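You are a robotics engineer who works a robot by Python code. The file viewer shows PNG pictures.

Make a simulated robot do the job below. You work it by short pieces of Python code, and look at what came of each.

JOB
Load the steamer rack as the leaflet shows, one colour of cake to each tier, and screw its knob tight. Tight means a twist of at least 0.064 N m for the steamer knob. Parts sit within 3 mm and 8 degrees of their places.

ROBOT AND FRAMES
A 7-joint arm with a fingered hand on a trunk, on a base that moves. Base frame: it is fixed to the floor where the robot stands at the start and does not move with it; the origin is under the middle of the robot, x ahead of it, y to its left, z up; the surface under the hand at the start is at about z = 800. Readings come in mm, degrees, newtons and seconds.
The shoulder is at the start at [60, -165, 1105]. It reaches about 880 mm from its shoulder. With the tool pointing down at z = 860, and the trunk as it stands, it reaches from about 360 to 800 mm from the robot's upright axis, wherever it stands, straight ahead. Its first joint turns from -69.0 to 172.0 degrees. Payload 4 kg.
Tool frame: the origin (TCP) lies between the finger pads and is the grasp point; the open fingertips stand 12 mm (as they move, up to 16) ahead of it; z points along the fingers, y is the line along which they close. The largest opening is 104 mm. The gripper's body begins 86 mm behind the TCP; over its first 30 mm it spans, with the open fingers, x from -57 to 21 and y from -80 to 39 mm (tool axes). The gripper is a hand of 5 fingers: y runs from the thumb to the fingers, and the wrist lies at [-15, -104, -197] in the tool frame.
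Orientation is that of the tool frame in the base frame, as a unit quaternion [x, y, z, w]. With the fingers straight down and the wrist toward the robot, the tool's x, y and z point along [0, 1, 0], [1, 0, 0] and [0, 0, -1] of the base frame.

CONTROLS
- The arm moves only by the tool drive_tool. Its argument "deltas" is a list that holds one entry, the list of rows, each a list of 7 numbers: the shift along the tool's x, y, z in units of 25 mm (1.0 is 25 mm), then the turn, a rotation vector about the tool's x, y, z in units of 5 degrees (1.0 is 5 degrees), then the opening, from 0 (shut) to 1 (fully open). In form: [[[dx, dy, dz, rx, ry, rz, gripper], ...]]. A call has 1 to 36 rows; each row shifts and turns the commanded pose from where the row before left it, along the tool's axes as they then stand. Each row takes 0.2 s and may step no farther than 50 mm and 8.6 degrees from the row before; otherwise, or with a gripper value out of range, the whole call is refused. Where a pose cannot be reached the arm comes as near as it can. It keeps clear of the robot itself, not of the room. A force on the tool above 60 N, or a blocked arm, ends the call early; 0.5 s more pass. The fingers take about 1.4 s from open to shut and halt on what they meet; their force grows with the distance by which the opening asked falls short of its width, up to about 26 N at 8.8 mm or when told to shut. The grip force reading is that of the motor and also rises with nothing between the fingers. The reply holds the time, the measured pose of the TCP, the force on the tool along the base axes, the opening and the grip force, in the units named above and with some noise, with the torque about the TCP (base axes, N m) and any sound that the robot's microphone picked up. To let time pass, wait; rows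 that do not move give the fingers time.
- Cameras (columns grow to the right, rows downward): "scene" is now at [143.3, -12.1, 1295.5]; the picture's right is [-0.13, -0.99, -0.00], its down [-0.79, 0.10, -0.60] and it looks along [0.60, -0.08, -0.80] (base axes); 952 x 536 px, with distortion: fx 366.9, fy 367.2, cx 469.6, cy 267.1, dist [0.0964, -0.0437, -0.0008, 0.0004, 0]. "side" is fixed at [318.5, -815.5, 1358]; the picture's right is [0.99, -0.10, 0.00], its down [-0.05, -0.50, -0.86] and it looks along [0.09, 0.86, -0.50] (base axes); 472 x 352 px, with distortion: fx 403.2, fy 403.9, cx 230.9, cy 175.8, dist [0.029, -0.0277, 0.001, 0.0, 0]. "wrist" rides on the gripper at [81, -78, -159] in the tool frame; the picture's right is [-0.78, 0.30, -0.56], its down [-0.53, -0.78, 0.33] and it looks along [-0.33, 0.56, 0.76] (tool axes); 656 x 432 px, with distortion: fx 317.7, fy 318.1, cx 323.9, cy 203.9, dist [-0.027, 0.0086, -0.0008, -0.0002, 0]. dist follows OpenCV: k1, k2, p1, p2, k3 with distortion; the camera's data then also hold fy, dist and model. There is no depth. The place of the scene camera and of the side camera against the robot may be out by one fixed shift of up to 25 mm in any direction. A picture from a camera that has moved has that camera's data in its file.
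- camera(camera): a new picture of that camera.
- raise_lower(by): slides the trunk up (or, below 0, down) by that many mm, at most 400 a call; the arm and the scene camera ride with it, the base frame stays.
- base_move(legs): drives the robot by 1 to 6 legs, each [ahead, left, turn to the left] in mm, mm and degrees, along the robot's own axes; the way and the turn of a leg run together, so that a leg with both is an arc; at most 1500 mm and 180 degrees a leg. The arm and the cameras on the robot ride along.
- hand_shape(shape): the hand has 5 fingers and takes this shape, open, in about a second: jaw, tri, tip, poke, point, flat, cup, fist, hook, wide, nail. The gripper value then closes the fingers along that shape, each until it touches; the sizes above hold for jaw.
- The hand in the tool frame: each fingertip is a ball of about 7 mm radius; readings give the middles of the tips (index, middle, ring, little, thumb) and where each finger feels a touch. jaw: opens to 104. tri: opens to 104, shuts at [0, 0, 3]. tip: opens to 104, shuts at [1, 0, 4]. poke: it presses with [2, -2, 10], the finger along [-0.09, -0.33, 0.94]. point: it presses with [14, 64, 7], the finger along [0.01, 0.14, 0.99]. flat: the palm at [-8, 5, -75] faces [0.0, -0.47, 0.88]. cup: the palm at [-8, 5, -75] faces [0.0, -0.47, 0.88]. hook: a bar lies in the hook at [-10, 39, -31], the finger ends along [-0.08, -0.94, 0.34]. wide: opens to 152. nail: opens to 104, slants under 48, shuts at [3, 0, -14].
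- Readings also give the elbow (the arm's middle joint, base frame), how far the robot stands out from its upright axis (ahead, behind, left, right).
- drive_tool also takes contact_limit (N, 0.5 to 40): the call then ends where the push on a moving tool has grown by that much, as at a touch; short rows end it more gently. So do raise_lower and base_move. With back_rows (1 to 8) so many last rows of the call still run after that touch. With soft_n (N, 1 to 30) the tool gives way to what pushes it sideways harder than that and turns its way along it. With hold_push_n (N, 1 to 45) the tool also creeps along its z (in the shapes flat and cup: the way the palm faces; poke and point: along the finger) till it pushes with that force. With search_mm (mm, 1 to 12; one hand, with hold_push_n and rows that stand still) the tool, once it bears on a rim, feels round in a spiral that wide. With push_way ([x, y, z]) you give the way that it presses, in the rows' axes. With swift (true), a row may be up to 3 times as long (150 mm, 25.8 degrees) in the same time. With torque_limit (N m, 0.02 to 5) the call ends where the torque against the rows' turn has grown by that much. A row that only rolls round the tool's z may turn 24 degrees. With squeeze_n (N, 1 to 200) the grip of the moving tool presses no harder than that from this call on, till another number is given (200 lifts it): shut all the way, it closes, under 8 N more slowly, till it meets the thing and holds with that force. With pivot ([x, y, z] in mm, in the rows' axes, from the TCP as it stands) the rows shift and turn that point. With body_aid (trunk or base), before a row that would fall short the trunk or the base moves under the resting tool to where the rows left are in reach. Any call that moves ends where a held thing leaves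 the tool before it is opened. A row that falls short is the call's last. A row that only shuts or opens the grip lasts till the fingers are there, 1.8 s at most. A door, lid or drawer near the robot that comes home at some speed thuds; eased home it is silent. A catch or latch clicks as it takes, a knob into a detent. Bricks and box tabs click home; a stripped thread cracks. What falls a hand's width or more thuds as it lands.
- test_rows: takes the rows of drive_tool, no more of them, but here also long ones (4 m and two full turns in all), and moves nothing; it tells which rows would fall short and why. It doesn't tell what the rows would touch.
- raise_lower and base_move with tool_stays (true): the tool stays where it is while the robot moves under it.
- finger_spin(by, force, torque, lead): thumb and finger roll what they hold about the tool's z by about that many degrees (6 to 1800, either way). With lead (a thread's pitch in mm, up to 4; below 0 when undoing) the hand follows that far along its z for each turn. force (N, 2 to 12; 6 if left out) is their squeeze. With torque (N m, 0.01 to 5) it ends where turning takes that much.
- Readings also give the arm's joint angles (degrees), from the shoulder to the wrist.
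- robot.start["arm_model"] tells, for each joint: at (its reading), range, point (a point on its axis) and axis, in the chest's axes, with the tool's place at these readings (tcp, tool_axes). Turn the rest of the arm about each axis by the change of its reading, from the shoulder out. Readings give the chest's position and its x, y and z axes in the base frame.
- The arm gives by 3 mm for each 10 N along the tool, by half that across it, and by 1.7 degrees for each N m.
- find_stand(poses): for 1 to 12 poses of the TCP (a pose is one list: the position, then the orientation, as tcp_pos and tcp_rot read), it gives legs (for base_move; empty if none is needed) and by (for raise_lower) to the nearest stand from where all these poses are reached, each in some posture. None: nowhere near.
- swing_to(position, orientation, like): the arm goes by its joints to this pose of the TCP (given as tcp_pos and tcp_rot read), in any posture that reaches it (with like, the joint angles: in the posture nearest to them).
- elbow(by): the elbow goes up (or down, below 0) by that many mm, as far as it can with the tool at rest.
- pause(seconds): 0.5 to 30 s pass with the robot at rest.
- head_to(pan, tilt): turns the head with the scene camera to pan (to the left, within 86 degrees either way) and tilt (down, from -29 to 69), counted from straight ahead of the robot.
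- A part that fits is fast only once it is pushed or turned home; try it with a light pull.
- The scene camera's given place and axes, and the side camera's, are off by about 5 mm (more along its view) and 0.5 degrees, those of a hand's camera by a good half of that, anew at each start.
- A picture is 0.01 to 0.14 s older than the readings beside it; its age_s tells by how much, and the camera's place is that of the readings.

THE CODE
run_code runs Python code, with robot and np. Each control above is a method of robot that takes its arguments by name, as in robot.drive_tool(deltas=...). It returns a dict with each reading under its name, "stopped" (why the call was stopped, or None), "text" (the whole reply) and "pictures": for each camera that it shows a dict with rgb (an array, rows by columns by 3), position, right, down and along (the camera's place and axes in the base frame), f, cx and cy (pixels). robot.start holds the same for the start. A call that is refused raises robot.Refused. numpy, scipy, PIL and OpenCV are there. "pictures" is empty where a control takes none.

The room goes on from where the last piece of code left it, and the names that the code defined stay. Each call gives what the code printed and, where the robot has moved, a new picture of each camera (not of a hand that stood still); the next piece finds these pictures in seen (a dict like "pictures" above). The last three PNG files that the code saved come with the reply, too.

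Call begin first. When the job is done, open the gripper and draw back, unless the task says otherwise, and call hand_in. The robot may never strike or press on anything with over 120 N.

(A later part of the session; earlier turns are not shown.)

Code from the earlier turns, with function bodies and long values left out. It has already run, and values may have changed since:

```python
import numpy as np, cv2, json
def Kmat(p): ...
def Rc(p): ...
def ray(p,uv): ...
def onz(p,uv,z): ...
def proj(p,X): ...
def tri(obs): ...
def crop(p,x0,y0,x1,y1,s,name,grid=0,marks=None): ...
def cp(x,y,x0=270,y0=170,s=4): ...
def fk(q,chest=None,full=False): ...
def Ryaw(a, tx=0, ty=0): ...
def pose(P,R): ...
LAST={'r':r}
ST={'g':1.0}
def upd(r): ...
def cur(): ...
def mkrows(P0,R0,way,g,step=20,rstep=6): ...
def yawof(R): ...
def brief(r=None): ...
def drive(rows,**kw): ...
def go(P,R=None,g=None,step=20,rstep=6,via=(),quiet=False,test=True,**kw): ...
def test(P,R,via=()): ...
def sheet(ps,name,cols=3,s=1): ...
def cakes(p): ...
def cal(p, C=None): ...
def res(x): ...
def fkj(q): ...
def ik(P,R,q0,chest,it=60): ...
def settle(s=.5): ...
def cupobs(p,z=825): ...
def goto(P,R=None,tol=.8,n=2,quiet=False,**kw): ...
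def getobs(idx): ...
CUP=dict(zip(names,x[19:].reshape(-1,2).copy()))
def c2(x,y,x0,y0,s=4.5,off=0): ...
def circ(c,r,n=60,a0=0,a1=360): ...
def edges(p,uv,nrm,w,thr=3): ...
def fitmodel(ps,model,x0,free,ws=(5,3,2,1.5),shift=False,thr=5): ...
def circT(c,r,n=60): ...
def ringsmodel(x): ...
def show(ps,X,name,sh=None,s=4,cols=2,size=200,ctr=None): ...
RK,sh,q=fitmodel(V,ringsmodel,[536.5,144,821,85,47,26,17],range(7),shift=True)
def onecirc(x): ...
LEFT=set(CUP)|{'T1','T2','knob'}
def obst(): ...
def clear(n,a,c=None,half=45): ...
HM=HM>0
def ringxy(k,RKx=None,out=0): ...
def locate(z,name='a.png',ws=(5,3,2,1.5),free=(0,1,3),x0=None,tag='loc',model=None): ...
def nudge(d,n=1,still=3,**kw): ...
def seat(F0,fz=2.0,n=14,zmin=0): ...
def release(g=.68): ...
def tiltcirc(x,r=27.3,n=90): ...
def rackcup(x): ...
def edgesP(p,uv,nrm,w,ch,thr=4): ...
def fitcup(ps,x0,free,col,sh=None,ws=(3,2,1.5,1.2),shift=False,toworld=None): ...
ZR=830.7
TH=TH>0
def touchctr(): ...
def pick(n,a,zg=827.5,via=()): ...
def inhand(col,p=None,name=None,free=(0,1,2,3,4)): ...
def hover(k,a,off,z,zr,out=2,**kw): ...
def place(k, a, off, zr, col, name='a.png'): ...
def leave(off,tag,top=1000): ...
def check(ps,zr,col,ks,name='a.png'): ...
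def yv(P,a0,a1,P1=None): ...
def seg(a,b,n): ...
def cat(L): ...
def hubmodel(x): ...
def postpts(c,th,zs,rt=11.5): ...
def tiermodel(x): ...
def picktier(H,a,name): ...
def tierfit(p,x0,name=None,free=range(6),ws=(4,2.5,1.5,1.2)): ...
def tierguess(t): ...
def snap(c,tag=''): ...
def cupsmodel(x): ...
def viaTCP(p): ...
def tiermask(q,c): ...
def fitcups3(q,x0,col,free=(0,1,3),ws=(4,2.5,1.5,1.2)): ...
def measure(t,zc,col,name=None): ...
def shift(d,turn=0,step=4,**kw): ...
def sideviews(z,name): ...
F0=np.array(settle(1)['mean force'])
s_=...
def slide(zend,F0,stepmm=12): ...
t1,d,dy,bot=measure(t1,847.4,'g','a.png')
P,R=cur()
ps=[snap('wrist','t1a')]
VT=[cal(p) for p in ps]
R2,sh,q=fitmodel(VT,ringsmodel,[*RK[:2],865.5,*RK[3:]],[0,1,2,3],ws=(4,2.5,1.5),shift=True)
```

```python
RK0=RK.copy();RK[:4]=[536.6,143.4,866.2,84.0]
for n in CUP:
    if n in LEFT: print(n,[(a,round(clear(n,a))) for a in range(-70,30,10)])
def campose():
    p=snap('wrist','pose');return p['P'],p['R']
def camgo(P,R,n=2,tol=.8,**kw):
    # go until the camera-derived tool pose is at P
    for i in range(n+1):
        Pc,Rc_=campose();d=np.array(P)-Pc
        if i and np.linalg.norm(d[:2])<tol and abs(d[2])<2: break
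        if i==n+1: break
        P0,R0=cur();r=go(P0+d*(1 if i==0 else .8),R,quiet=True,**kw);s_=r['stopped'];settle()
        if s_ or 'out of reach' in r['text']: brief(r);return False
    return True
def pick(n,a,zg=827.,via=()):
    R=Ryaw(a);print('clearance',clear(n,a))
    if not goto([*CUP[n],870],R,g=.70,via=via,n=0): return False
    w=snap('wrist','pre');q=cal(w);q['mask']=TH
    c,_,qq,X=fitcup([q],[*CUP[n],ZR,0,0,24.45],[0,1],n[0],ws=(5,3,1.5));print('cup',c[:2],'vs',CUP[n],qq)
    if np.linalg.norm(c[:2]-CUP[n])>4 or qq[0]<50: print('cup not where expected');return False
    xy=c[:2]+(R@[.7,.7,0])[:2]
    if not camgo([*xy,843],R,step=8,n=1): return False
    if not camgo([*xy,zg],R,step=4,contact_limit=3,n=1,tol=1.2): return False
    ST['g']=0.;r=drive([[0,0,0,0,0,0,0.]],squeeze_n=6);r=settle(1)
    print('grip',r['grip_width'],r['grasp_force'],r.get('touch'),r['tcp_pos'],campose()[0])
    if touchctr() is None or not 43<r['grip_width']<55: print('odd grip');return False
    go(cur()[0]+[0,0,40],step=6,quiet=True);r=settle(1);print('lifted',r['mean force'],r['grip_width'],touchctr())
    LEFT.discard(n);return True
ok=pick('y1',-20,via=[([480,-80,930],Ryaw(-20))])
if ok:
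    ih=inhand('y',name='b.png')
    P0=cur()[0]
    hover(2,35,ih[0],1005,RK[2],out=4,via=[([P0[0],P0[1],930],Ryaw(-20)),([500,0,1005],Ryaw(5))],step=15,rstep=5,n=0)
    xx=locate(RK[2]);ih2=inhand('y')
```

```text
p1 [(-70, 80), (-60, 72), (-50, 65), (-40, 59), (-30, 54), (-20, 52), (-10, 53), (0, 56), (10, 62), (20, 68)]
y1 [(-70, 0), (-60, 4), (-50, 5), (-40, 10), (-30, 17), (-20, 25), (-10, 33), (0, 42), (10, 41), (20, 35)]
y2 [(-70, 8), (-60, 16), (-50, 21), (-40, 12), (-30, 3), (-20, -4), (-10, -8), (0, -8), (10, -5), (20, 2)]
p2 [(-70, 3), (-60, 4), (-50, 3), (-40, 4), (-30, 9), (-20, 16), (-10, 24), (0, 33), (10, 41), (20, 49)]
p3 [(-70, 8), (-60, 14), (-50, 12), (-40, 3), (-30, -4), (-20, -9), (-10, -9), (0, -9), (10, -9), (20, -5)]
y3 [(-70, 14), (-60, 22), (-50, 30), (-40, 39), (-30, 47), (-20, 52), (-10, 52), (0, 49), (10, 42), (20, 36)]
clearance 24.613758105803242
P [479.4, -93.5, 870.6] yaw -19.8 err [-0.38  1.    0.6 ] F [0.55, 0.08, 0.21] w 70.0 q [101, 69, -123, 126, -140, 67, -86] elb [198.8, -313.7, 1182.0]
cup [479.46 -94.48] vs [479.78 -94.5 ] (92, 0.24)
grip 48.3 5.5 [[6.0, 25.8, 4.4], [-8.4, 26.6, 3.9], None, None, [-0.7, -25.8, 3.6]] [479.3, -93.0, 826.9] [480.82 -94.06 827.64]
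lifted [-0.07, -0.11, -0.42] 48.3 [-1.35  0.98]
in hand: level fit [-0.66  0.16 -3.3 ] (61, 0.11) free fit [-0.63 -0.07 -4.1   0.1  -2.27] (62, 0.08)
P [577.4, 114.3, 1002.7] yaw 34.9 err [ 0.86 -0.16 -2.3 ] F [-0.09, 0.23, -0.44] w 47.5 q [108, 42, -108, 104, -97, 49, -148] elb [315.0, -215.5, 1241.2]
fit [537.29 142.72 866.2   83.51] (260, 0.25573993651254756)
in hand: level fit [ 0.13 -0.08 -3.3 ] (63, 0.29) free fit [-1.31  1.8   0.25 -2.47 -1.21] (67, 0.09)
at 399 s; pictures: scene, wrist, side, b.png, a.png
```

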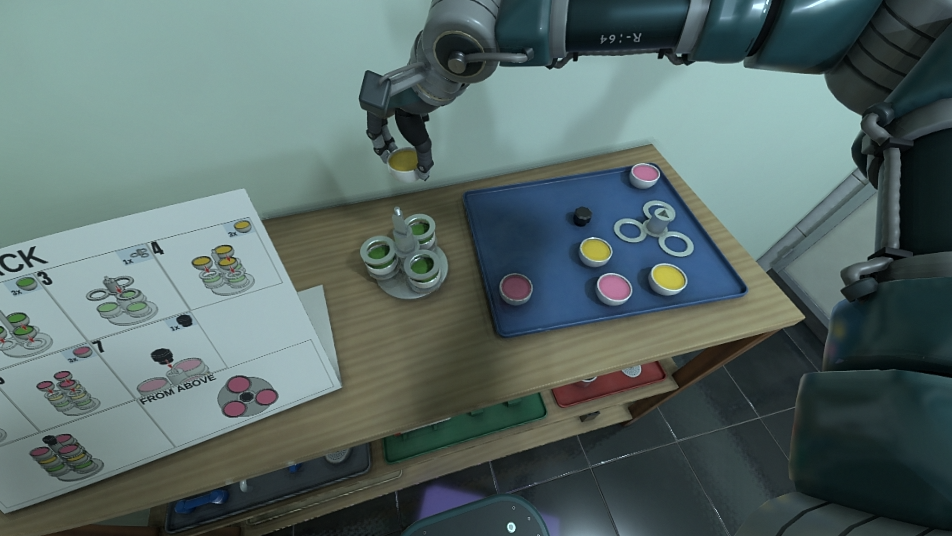

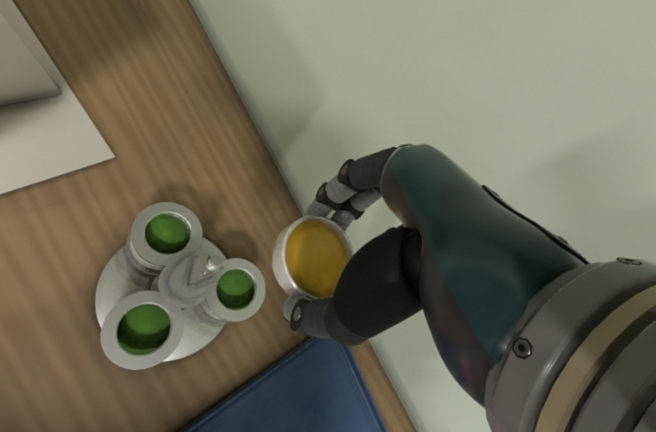

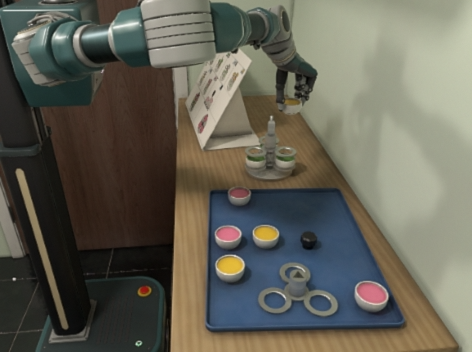

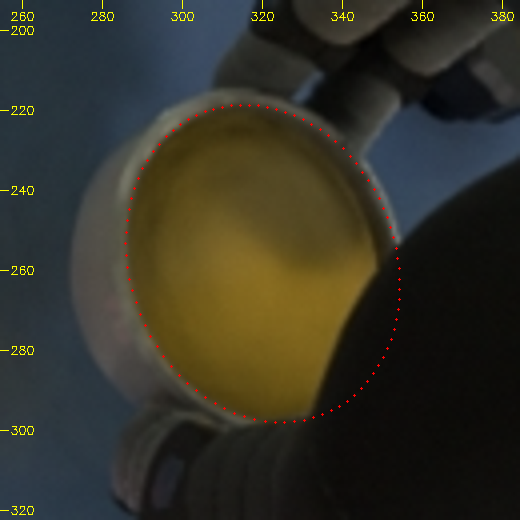

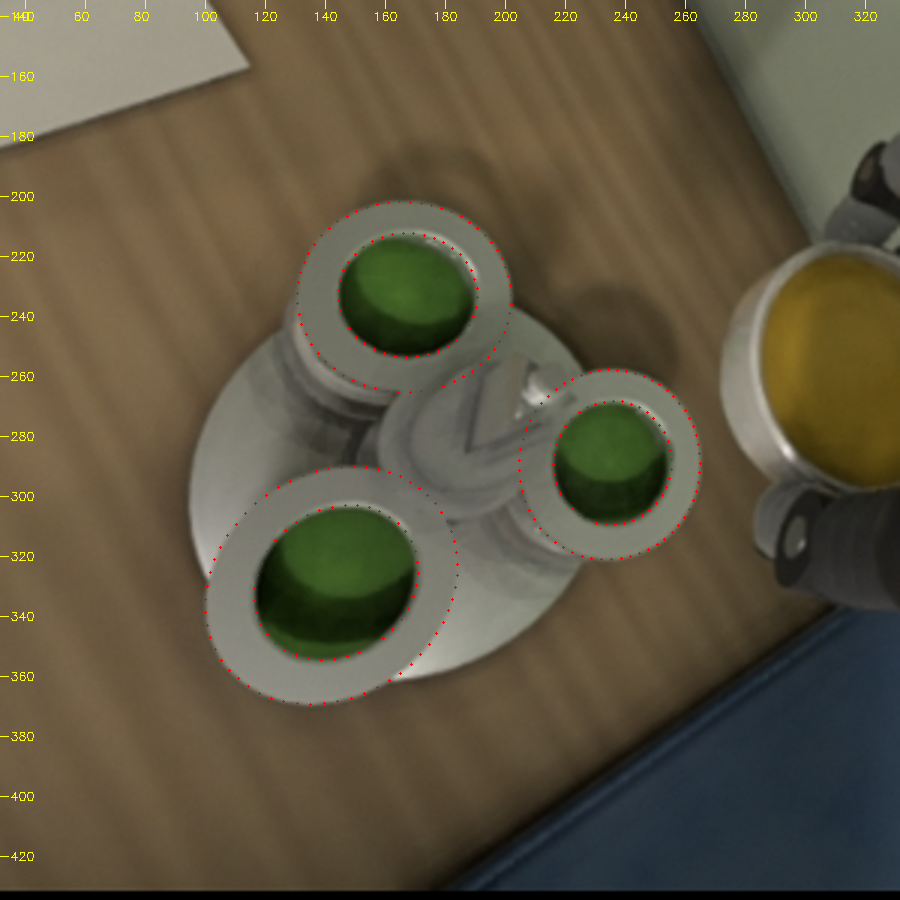

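```python
def seat(F0,fz=1.5,n=16,zmin=0):
    for i in range(n):
        r=LAST['r'];F=np.array(r['mean force'])-F0;P=cur()[0]
        print(i,P,F)
        lat=np.linalg.norm(F[:2])
        if F[2]>fz and lat<.3*F[2]+.15: return True
        if P[2]<zmin: return False
        d=np.zeros(3)
        if lat>.45: d[:2]=F[:2]/lat*min(.8,lat*.5)
        d[2]=-np.clip((fz+.5-F[2])*.4,-.4,.8)
        nudge(d,still=1)
    return False
def place(k,a,off,zr,col,name='a.png'):
    R=Ryaw(a);zs=zr+23.7+off[2];o=(R@[off[0],off[1],0])[:2]
    if not hover(k,a,off,zs+42,zr,out=3,step=5,contact_limit=3,n=0): return False
    xx=locate(zr,name)
    if np.linalg.norm(xx[:2]-RK[:2])>3.5: print('rack fit differs');return False
    m=RK.copy();m[:2]=.5*RK[:2]+.5*xx[:2];m[3]=.5*RK[3]+.5*xx[3]
    xy=ringxy(k,m,out=.3)-o
    if not camgo([*xy,zs+16],R,step=4,contact_limit=3,n=1): return False
    F0=np.array(settle(1)['mean force'])
    if not camgo([*xy,zs+7],R,step=2,contact_limit=3,n=2): return False
    Pc,_=campose();print('before contact',Pc,'want',xy,zs,'tcp',cur()[0],'F0',F0)
    s_=shift([*(xy-Pc[:2])*.5,zs-1-Pc[2]],step=1,contact_limit=2);print(bool(s_))
    ok=seat(F0,zmin=cur()[0][2]-7)
    print('seated cam pose',campose()[0],'expected',xy,zs);return ok
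off=np.array([-.4,.1,-3.2])
ok=place(2,37,off,RK[2],'y');print(ok)
w=snap('wrist','seat');crop(w,200,150,420,370,3,'b.png',20)
```

```text
P [573.8, 115.0, 930.4] yaw 36.9 err [-2.12  0.14  1.7 ] F [0.33, 0.03, -0.4] w 47.5 q [102, 41, -112, 103, -105, 42, -146] elb [325.9, -212.5, 1211.1]
fit [537.43 144.55 866.2   83.47] (209, 0.2639772351930066)
before contact [572.99 117.85 892.83] want [574.02 116.84] 886.7 tcp [572.6 119.3 893.6] F0 [ 0.   -0.24 -0.58]
False
0 [573.1 117.2 886.5] [0.17 0.45 1.7 ]
seated cam pose [573.55 115.32 886.76] expected [574.02 116.84] 886.7
True
at 414 s; pictures: scene, wrist, side, a.png, b.png
```

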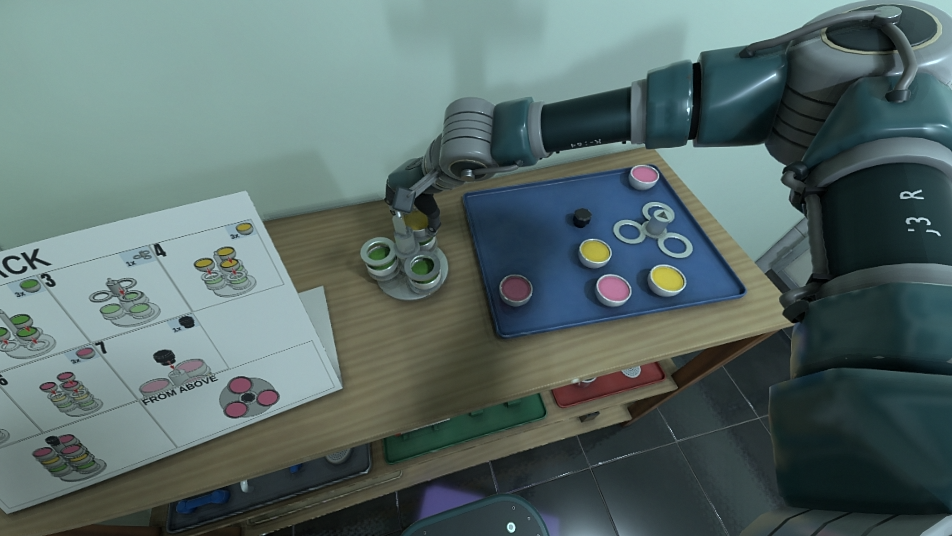

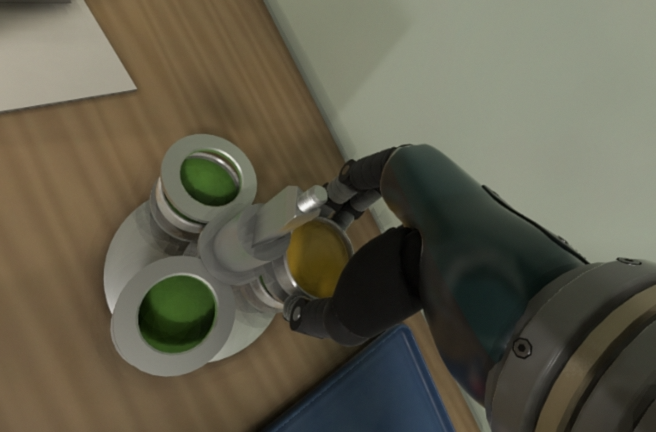

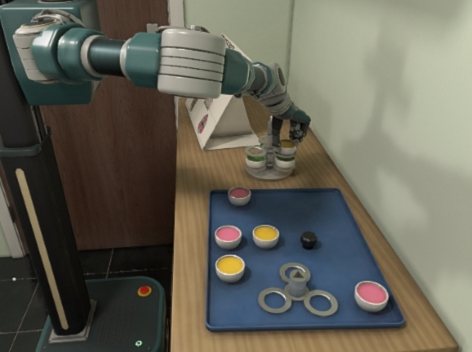

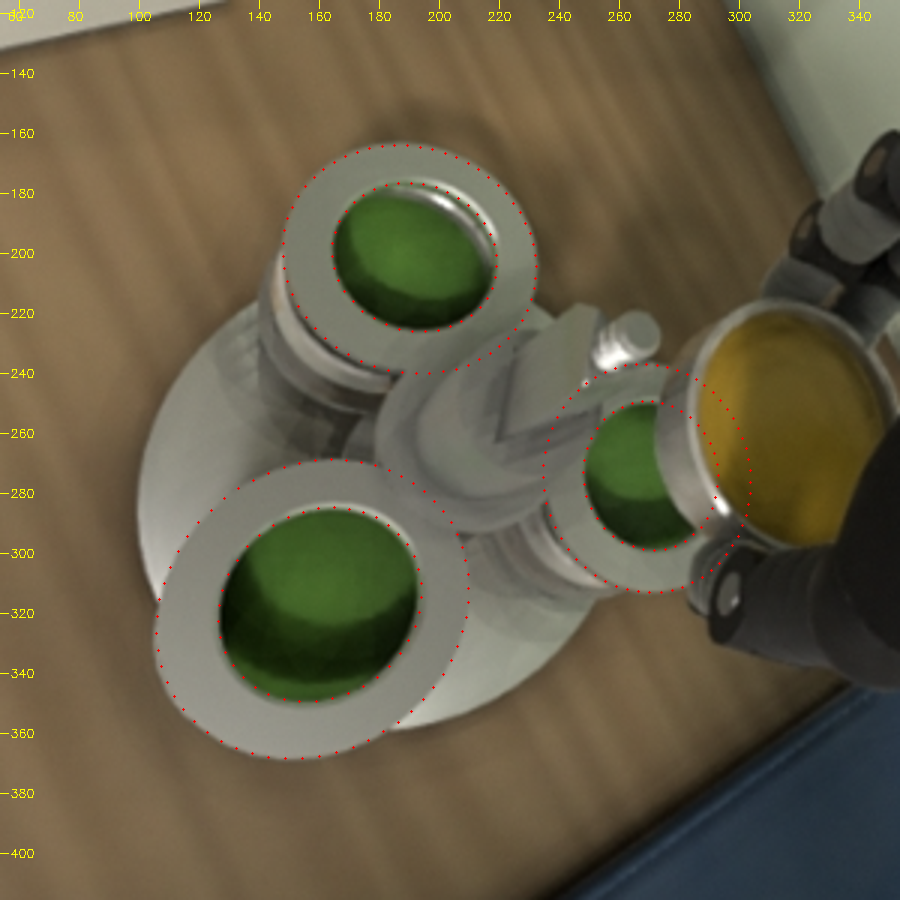

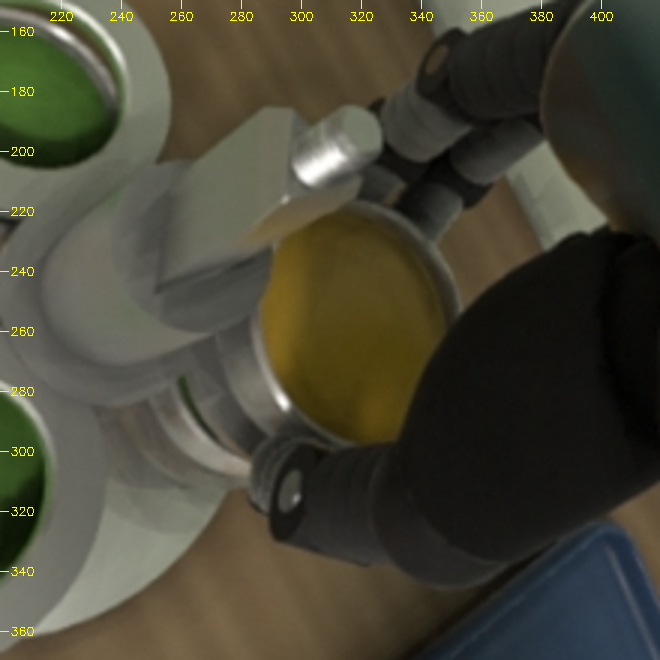

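```python
ps=leave(off,'yB',top=1010)
goto([490,20,1000],Ryaw(0),via=[([520,30,1010],Ryaw(20))],n=0);ps.append(snap('wrist','yB2'))
check(ps,RK[2],'y',[2])
ok=pick('y2',-50,via=[([470,-150,930],Ryaw(-50))])
if ok:
    ih=inhand('y',name='b.png')
    P0=cur()[0]
    hover(1,-58,ih[0],1005,RK[2],out=4,via=[([P0[0],P0[1],930],Ryaw(-50)),([480,0,1005],Ryaw(-58))],step=15,rstep=5,n=0)
    xx=locate(RK[2],'c.png');ih2=inhand('y')
```

```text
released 75.0 None [-0.44, -0.11, 0.41] [573.1, 117.1, 886.2]
P [490.7, 20.2, 999.4] yaw -0.2 err [ 0.7  0.2 -0.6] F [0.27, 0.07, 0.0] w 75.0 q [114, 57, -110, 128, -116, 71, -103] elb [243.8, -275.5, 1237.5]
rings [537.25 141.99 866.2   83.95] (652, 0.30274254428461667)
 cup 2 off [-0.37 -0.47] h 24.4 tilt [ 1.08 -0.25] (194, 0.08)
clearance 20.50031670960128
P [470.3, -176.9, 871.8] yaw -49.9 err [ 0.48 -1.05  1.8 ] F [-0.22, -0.06, 0.27] w 72.8 q [104, 72, -123, 122, -134, 81, -71] elb [183.4, -321.7, 1180.4]
cup [ 470.18 -175.81] vs [ 469.82 -175.85] (92, 0.25)
grip 46.8 5.9 [[7.0, 24.3, 4.8], [-7.4, 25.0, 3.7], None, None, [0.4, -27.4, 3.0]] [469.9, -175.8, 826.5] [ 469.34 -173.71  826.82]
lifted [-0.22, -0.01, -0.69] 47.2 [-2.52 -1.23]
in hand: level fit [-0.84 -1.52 -3.3 ] (60, 0.14) free fit [-1.16 -1.08 -2.53  0.3  -0.79] (60, 0.08)
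P [491.6, 123.7, 1005.6] yaw -58.1 err [-0.84  1.48  0.6 ] F [0.11, -0.32, -0.62] w 46.2 q [116, 18, -112, 108, -92, 100, -39] elb [355.0, -92.9, 1301.9]
fit [535.98 143.69 866.2   84.02] (236, 0.45662217229754287)
in hand: level fit [-0.71 -1.56 -3.3 ] (58, 0.19) free fit [-0.29 -2.41 -5.49  1.57 -3.4 ] (58, 0.1)
at 448 s; pictures: scene, wrist, side, a.png, b.png, c.png
```

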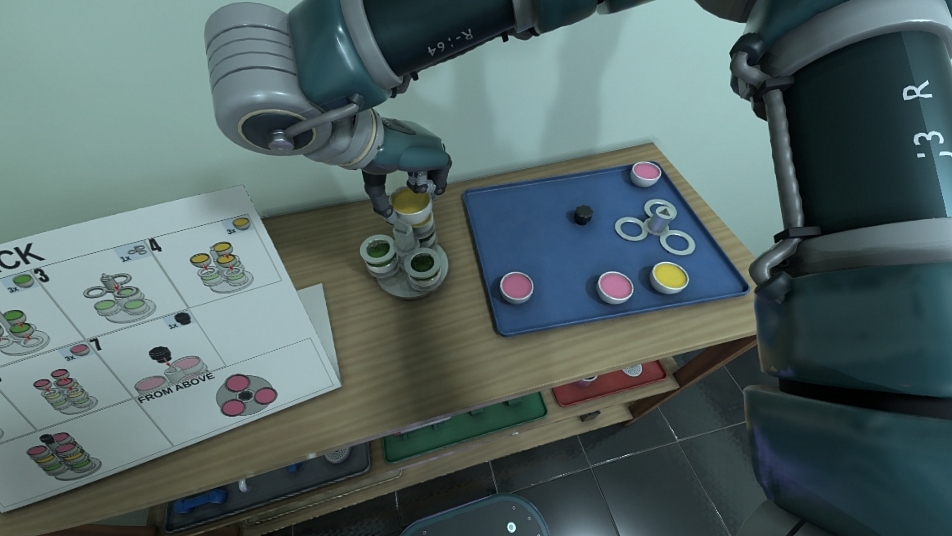

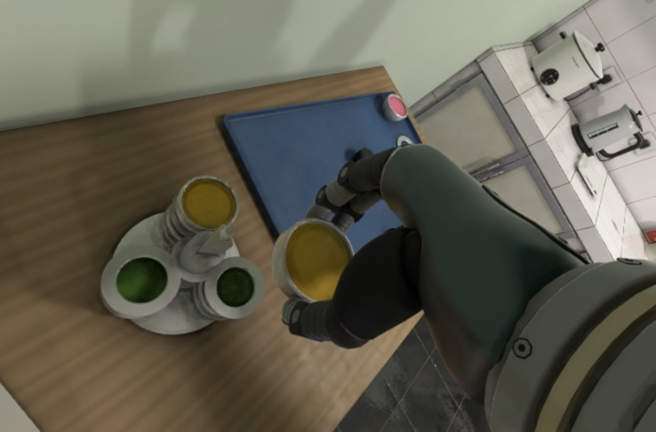

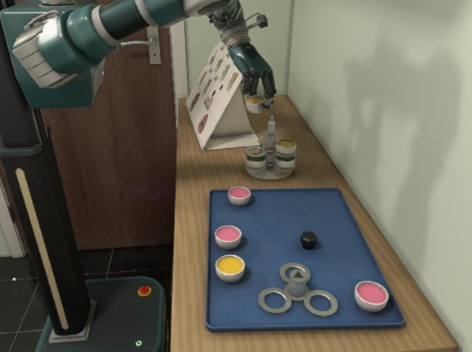

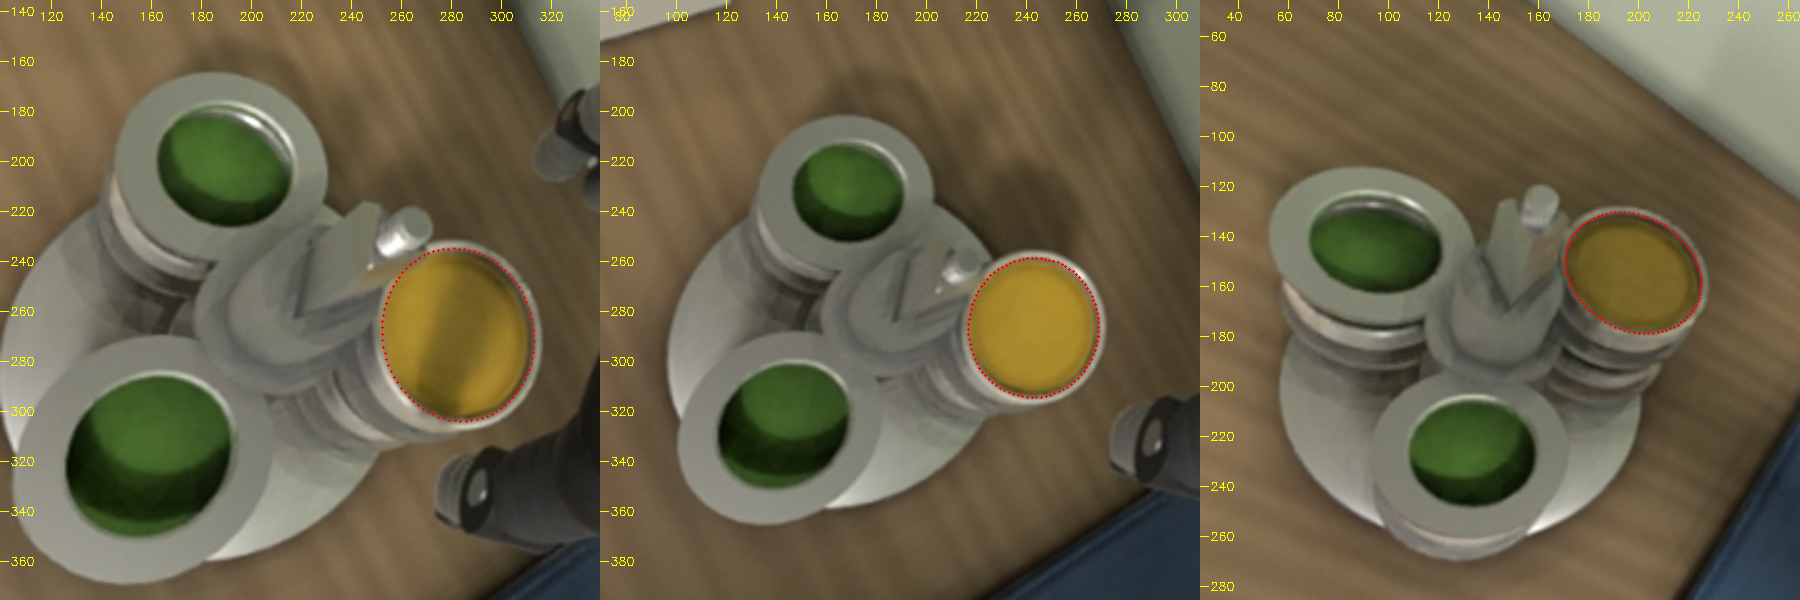

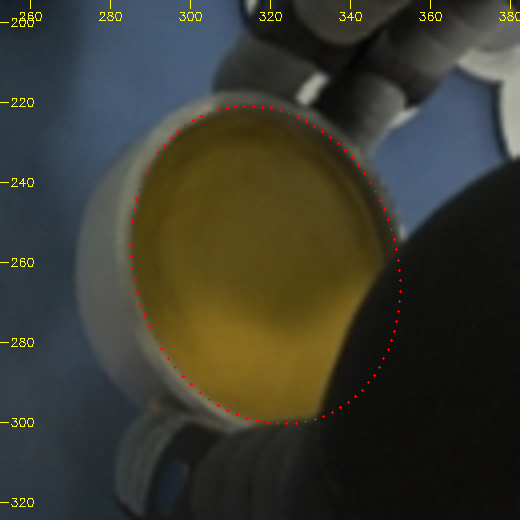

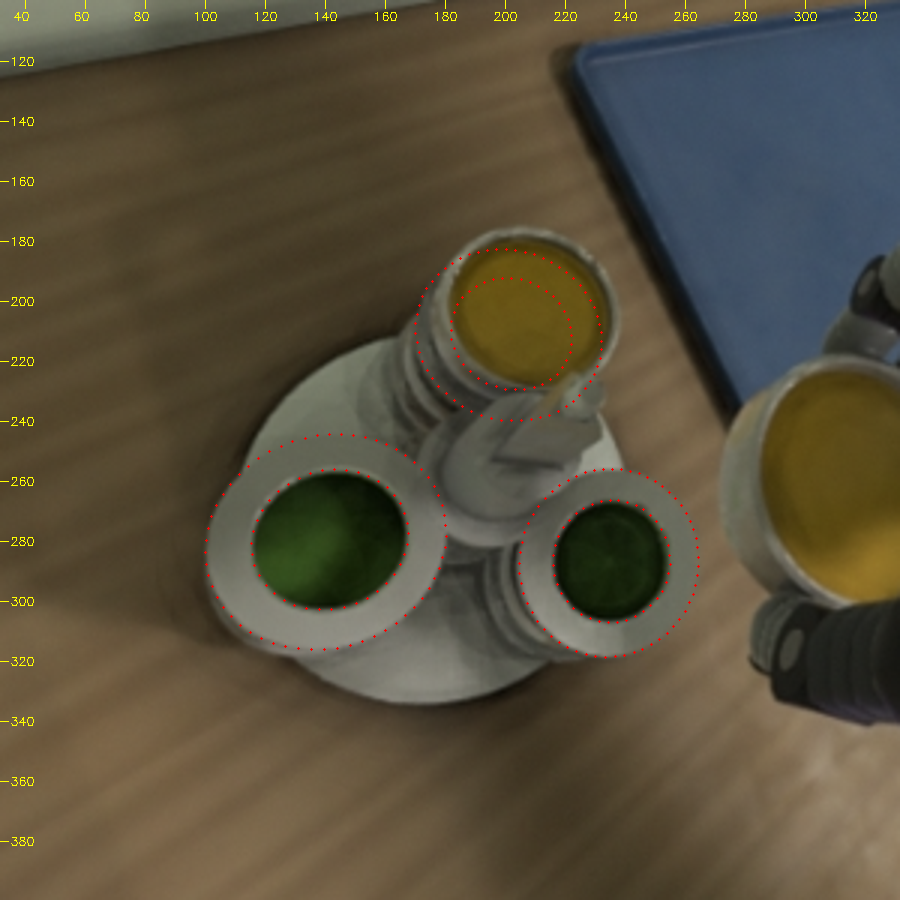

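```python
off=np.array([-.8,-1.5,-3.4])
ok=place(1,-58,off,RK[2],'y');print(ok)
w=snap('wrist','seat');crop(w,200,150,420,370,3,'b.png',20)
```

```text
P [494.0, 123.4, 930.5] yaw -58.1 err [0.69 0.78 2.  ] F [-0.23, 0.09, -0.17] w 46.2 q [110, 16, -117, 108, -99, 95, -34] elb [373.3, -83.3, 1260.4]
fit [535.75 145.26 866.2   84.07] (158, 0.48158314602330965)
before contact [494.97 124.68 893.6 ] want [495.36 124.62] 886.5000000000001 tcp [495.7 124.9 892.9] F0 [ 0.21 -0.13 -0.59]
True
0 [497.  125.7 886.6] [-0.37 -0.37  1.19]
1 [497.2 123.9 886.3] [0.08 0.8  3.46]
seated cam pose [497.28 124.51 885.68] expected [495.36 124.62] 886.5000000000001
True
at 465 s; pictures: scene, wrist, side, a.png, b.png
```

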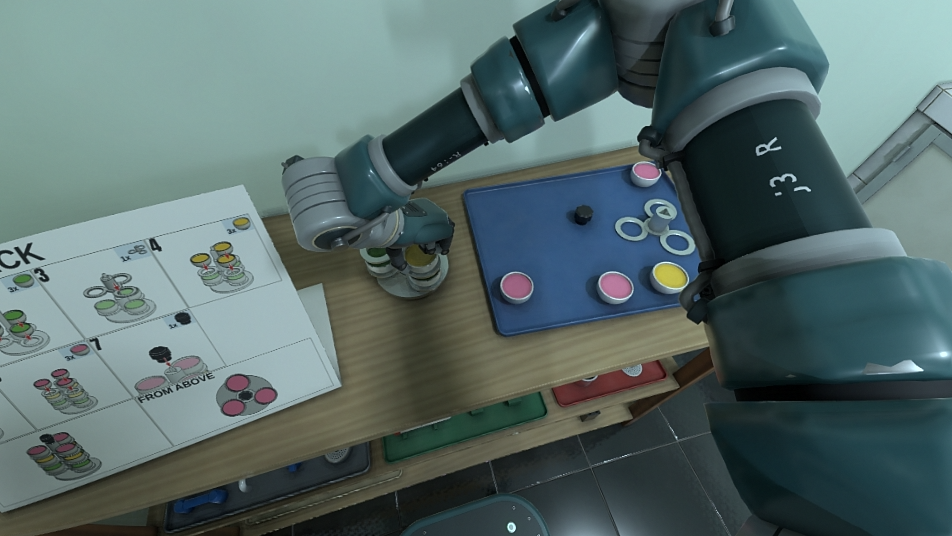

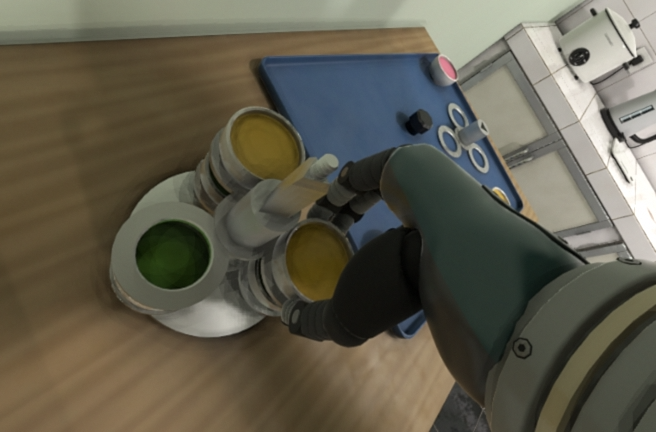

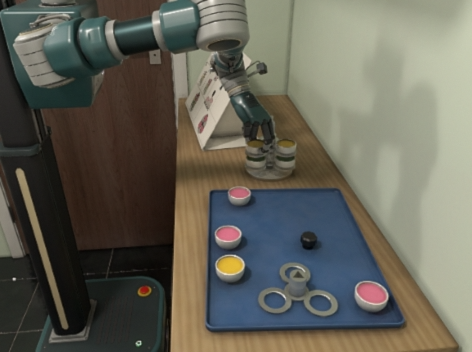

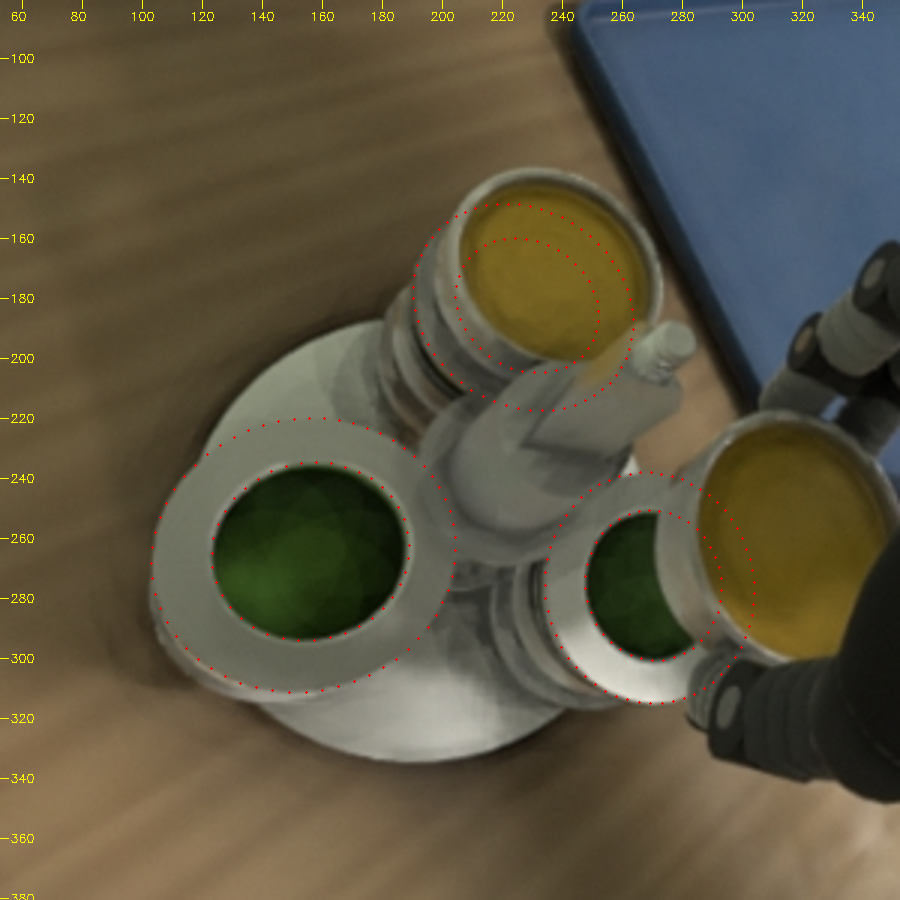

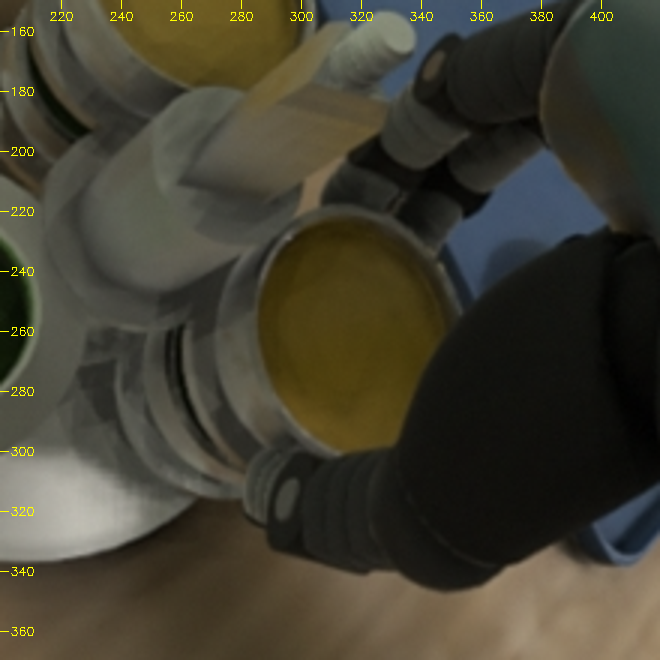

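```python
ps=leave(off,'yC',top=1010)
goto([470,20,1000],Ryaw(-10),via=[([470,40,1010],Ryaw(-30))],n=0);ps.append(snap('wrist','yC2'))
check(ps,RK[2],'y',[1,2])
ok=pick('y3',-40,zg=828,via=[([400,-240,930],Ryaw(-40))])
if ok:
    ih=inhand('y',name='b.png')
    P0=cur()[0]
    goto([450,-100,990],Ryaw(-40),via=[([P0[0],P0[1],920],Ryaw(-40))],step=15,n=0)
    v=yv([450,-100,990],-40,-205,[470,0,1015])
    goto(*v[-1],via=v[:-1],n=0,rstep=5)
    hover(0,-205,ih[0],1015,RK[2],out=4,step=12,n=0)
    xx=locate(RK[2],'c.png');ih2=inhand('y');print(LAST['r']['stands out'])
```

```text
released 75.2 None [0.01, 0.26, 0.31] [496.4, 125.1, 885.9]
P [469.4, 20.6, 999.7] yaw -10.0 err [-0.6  0.6 -0.3] F [0.31, -0.09, -0.16] w 75.2 q [122, 53, -118, 132, -116, 75, -88] elb [248.2, -268.2, 1269.8]
rings [534.74 143.62 866.2   84.22] (508, 0.4153361888049233)
 cup 1 off [0.38 0.4 ] h 24.3 tilt [ 0.09 -0.32] (191, 0.17)
 cup 2 off [ 0.19 -0.52] h 24.3 tilt [-0.61  0.85] (264, 0.2)
clearance 38.621832791871185
P [388.7, -263.2, 870.0] yaw -40.0 err [ 1.31 -0.27  0.  ] F [-0.08, 0.14, 0.25] w 73.3 q [108, 101, -125, 128, -140, 69, -100] elb [20.3, -339.5, 1134.5]
cup [ 386.25 -262.47] vs [ 387.39 -262.93] (92, 0.13)
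grip 46.9 6.4 [[7.5, 23.2, 4.7], [-8.2, 24.4, 3.9], None, None, [0.0, -28.5, 3.0]] [389.3, -261.1, 827.7] [ 386.96 -260.71  827.07]
lifted [0.14, -0.11, -0.8] 46.9 [-1.56 -2.09]
in hand: level fit [-1.32 -2.19 -3.3 ] (54, 0.14) free fit [-1.33 -2.25 -3.51  1.   -1.29] (54, 0.11)
P [451.9, -100.3, 990.3] yaw -39.8 err [ 1.9 -0.3  0.3] F [-0.06, 0.14, -0.32] w 46.8 q [106, 69, -102, 132, -121, 96, -79] elb [193.3, -315.9, 1199.0]
P [470.4, -0.1, 1015.2] yaw 154.8 err [ 0.4 -0.1  0.2] F [-0.39, 0.07, -0.76] w 46.8 q [117, 40, -122, 86, -35, 96, 61] elb [304.3, -207.1, 1273.7]
P [538.8, 191.3, 1013.2] yaw 154.8 err [-0.48 -1.55 -1.8 ] F [-0.31, -0.14, -0.53] w 46.8 q [108, 8, -116, 56, -29, 96, 66] elb [386.6, -36.2, 1250.9]
fit [537.03 146.35 866.2   84.77] (182, 0.47420770674990254)
in hand: level fit [-0.63 -2.02 -3.3 ] (64, 0.32) free fit [ 0.25 -3.4  -5.92  2.95 -1.11] (63, 0.09)
[702.0, 240.0, 240.0, 280.0]
at 509 s; pictures: scene, wrist, side, a.png, b.png, c.png
```

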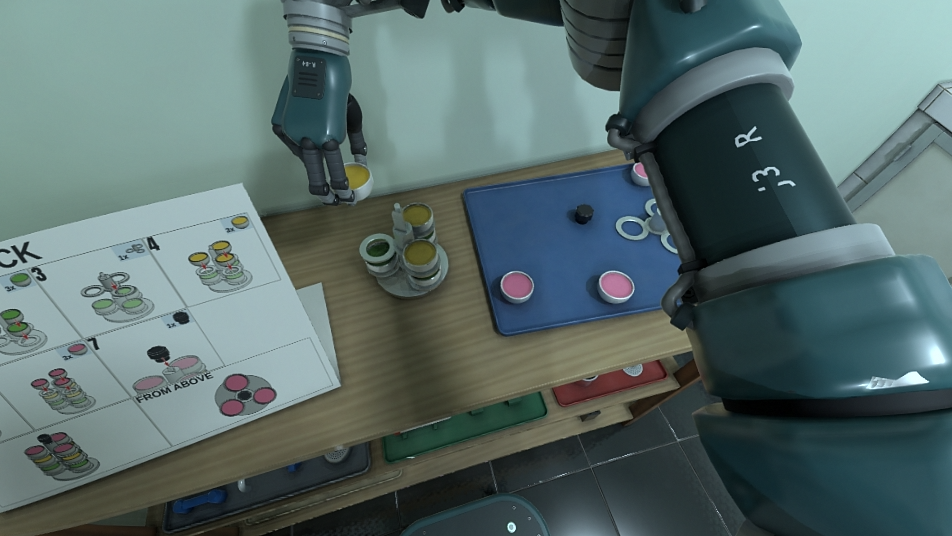

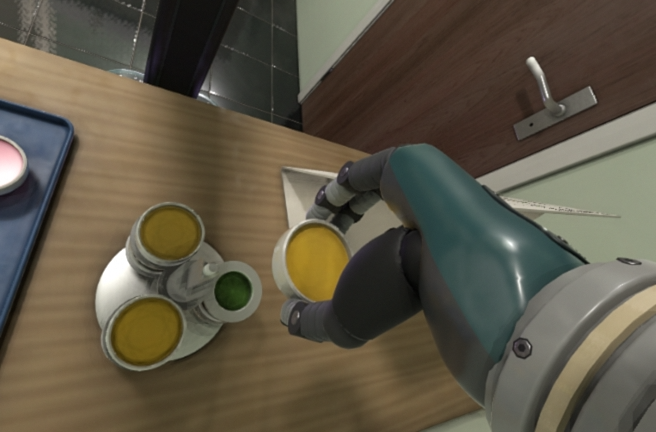

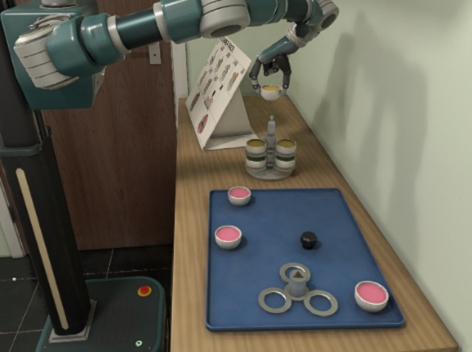

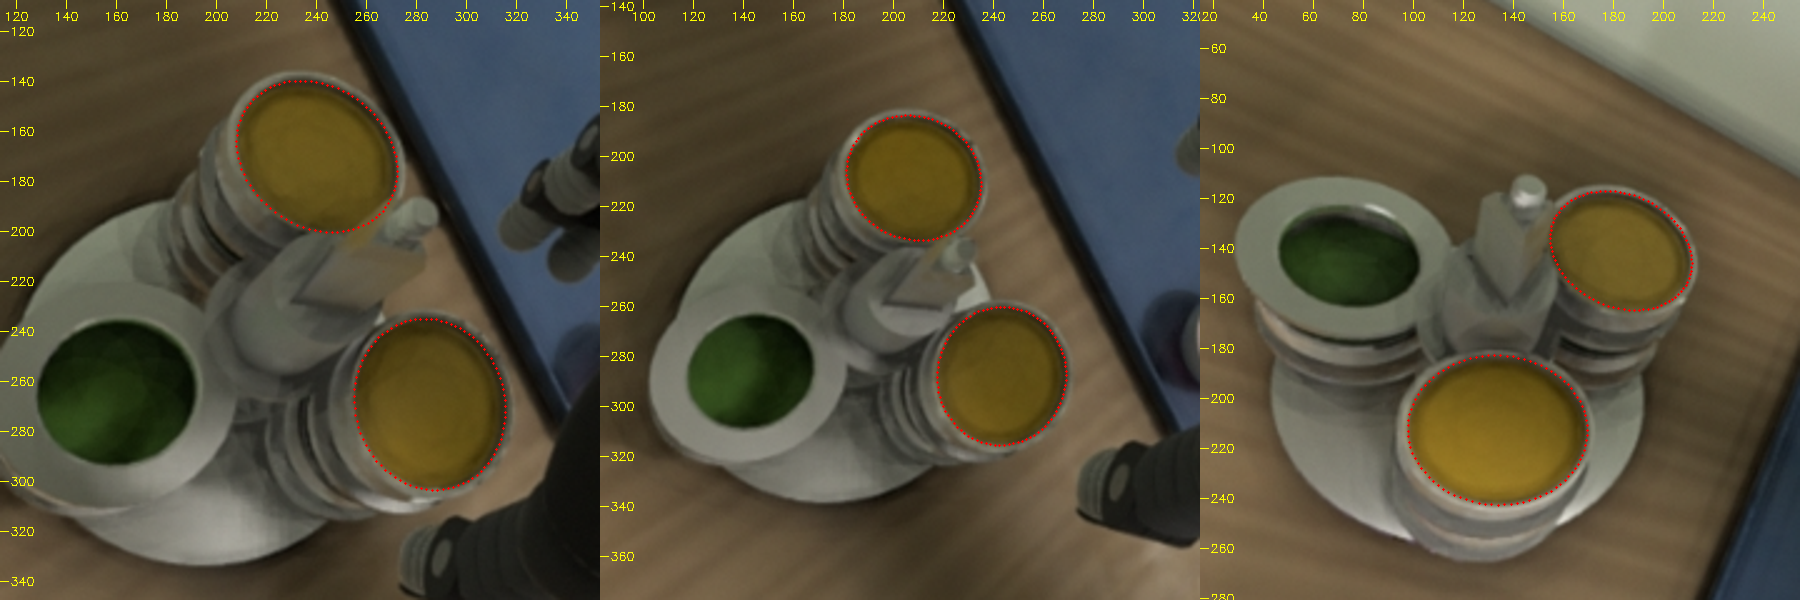

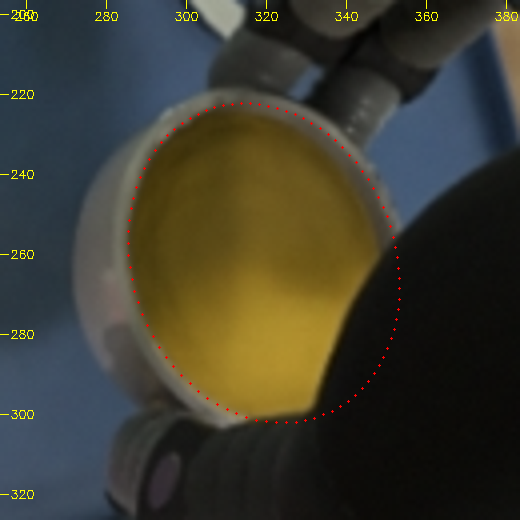

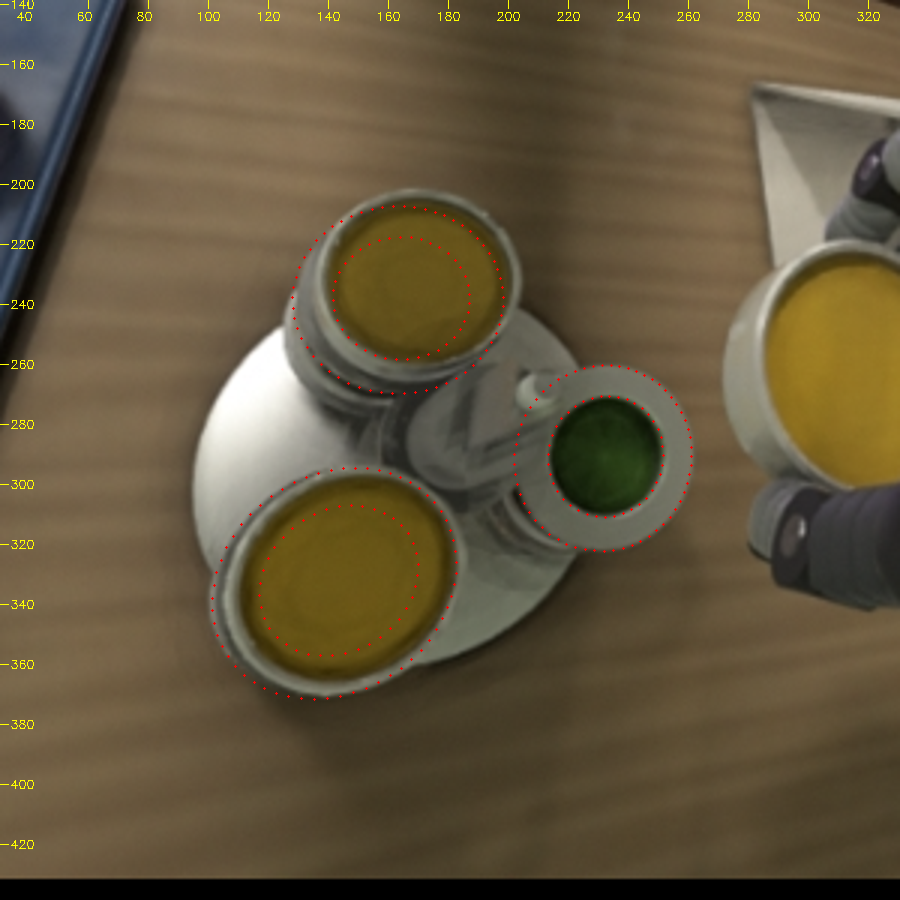

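```python
off=np.array([-1.1,-2.1,-3.4]);RK[:4]=[536.4,144.0,866.2,84.2]
ok=place(0,-205,off,RK[2],'y');print(ok)
w=snap('wrist','seat');crop(w,200,150,420,370,3,'b.png',20)
```

```text
P [538.3, 194.5, 929.9] yaw 154.9 err [-0.68  1.86  1.4 ] F [-0.14, 0.04, -0.61] w 47.4 q [100, 8, -118, 56, -33, 90, 63] elb [395.3, -34.7, 1207.7]
fit [537.29 144.98 866.2   84.45] (123, 0.45021762281688676)
before contact [537.95 189.69 893.36] want [539.06 190.45] 886.5000000000001 tcp [539.  188.4 893.6] F0 [ 0.07 -0.1  -0.72]
True
0 [540.5 189.2 886.8] [-0.39 -0.13  1.03]
1 [540.5 188.9 886.7] [-0.4   0.22  1.02]
2 [540.6 189.  886.7] [-0.04  0.03  1.07]
3 [539.1 189.8 887.6] [0.15 0.11 1.32]
4 [539.1 189.1 886.3] [-0.25 -0.23  1.78]
seated cam pose [540.   190.38 887.26] expected [539.06 190.45] 886.5000000000001
True
at 528 s; pictures: scene, wrist, side, a.png, b.png
```

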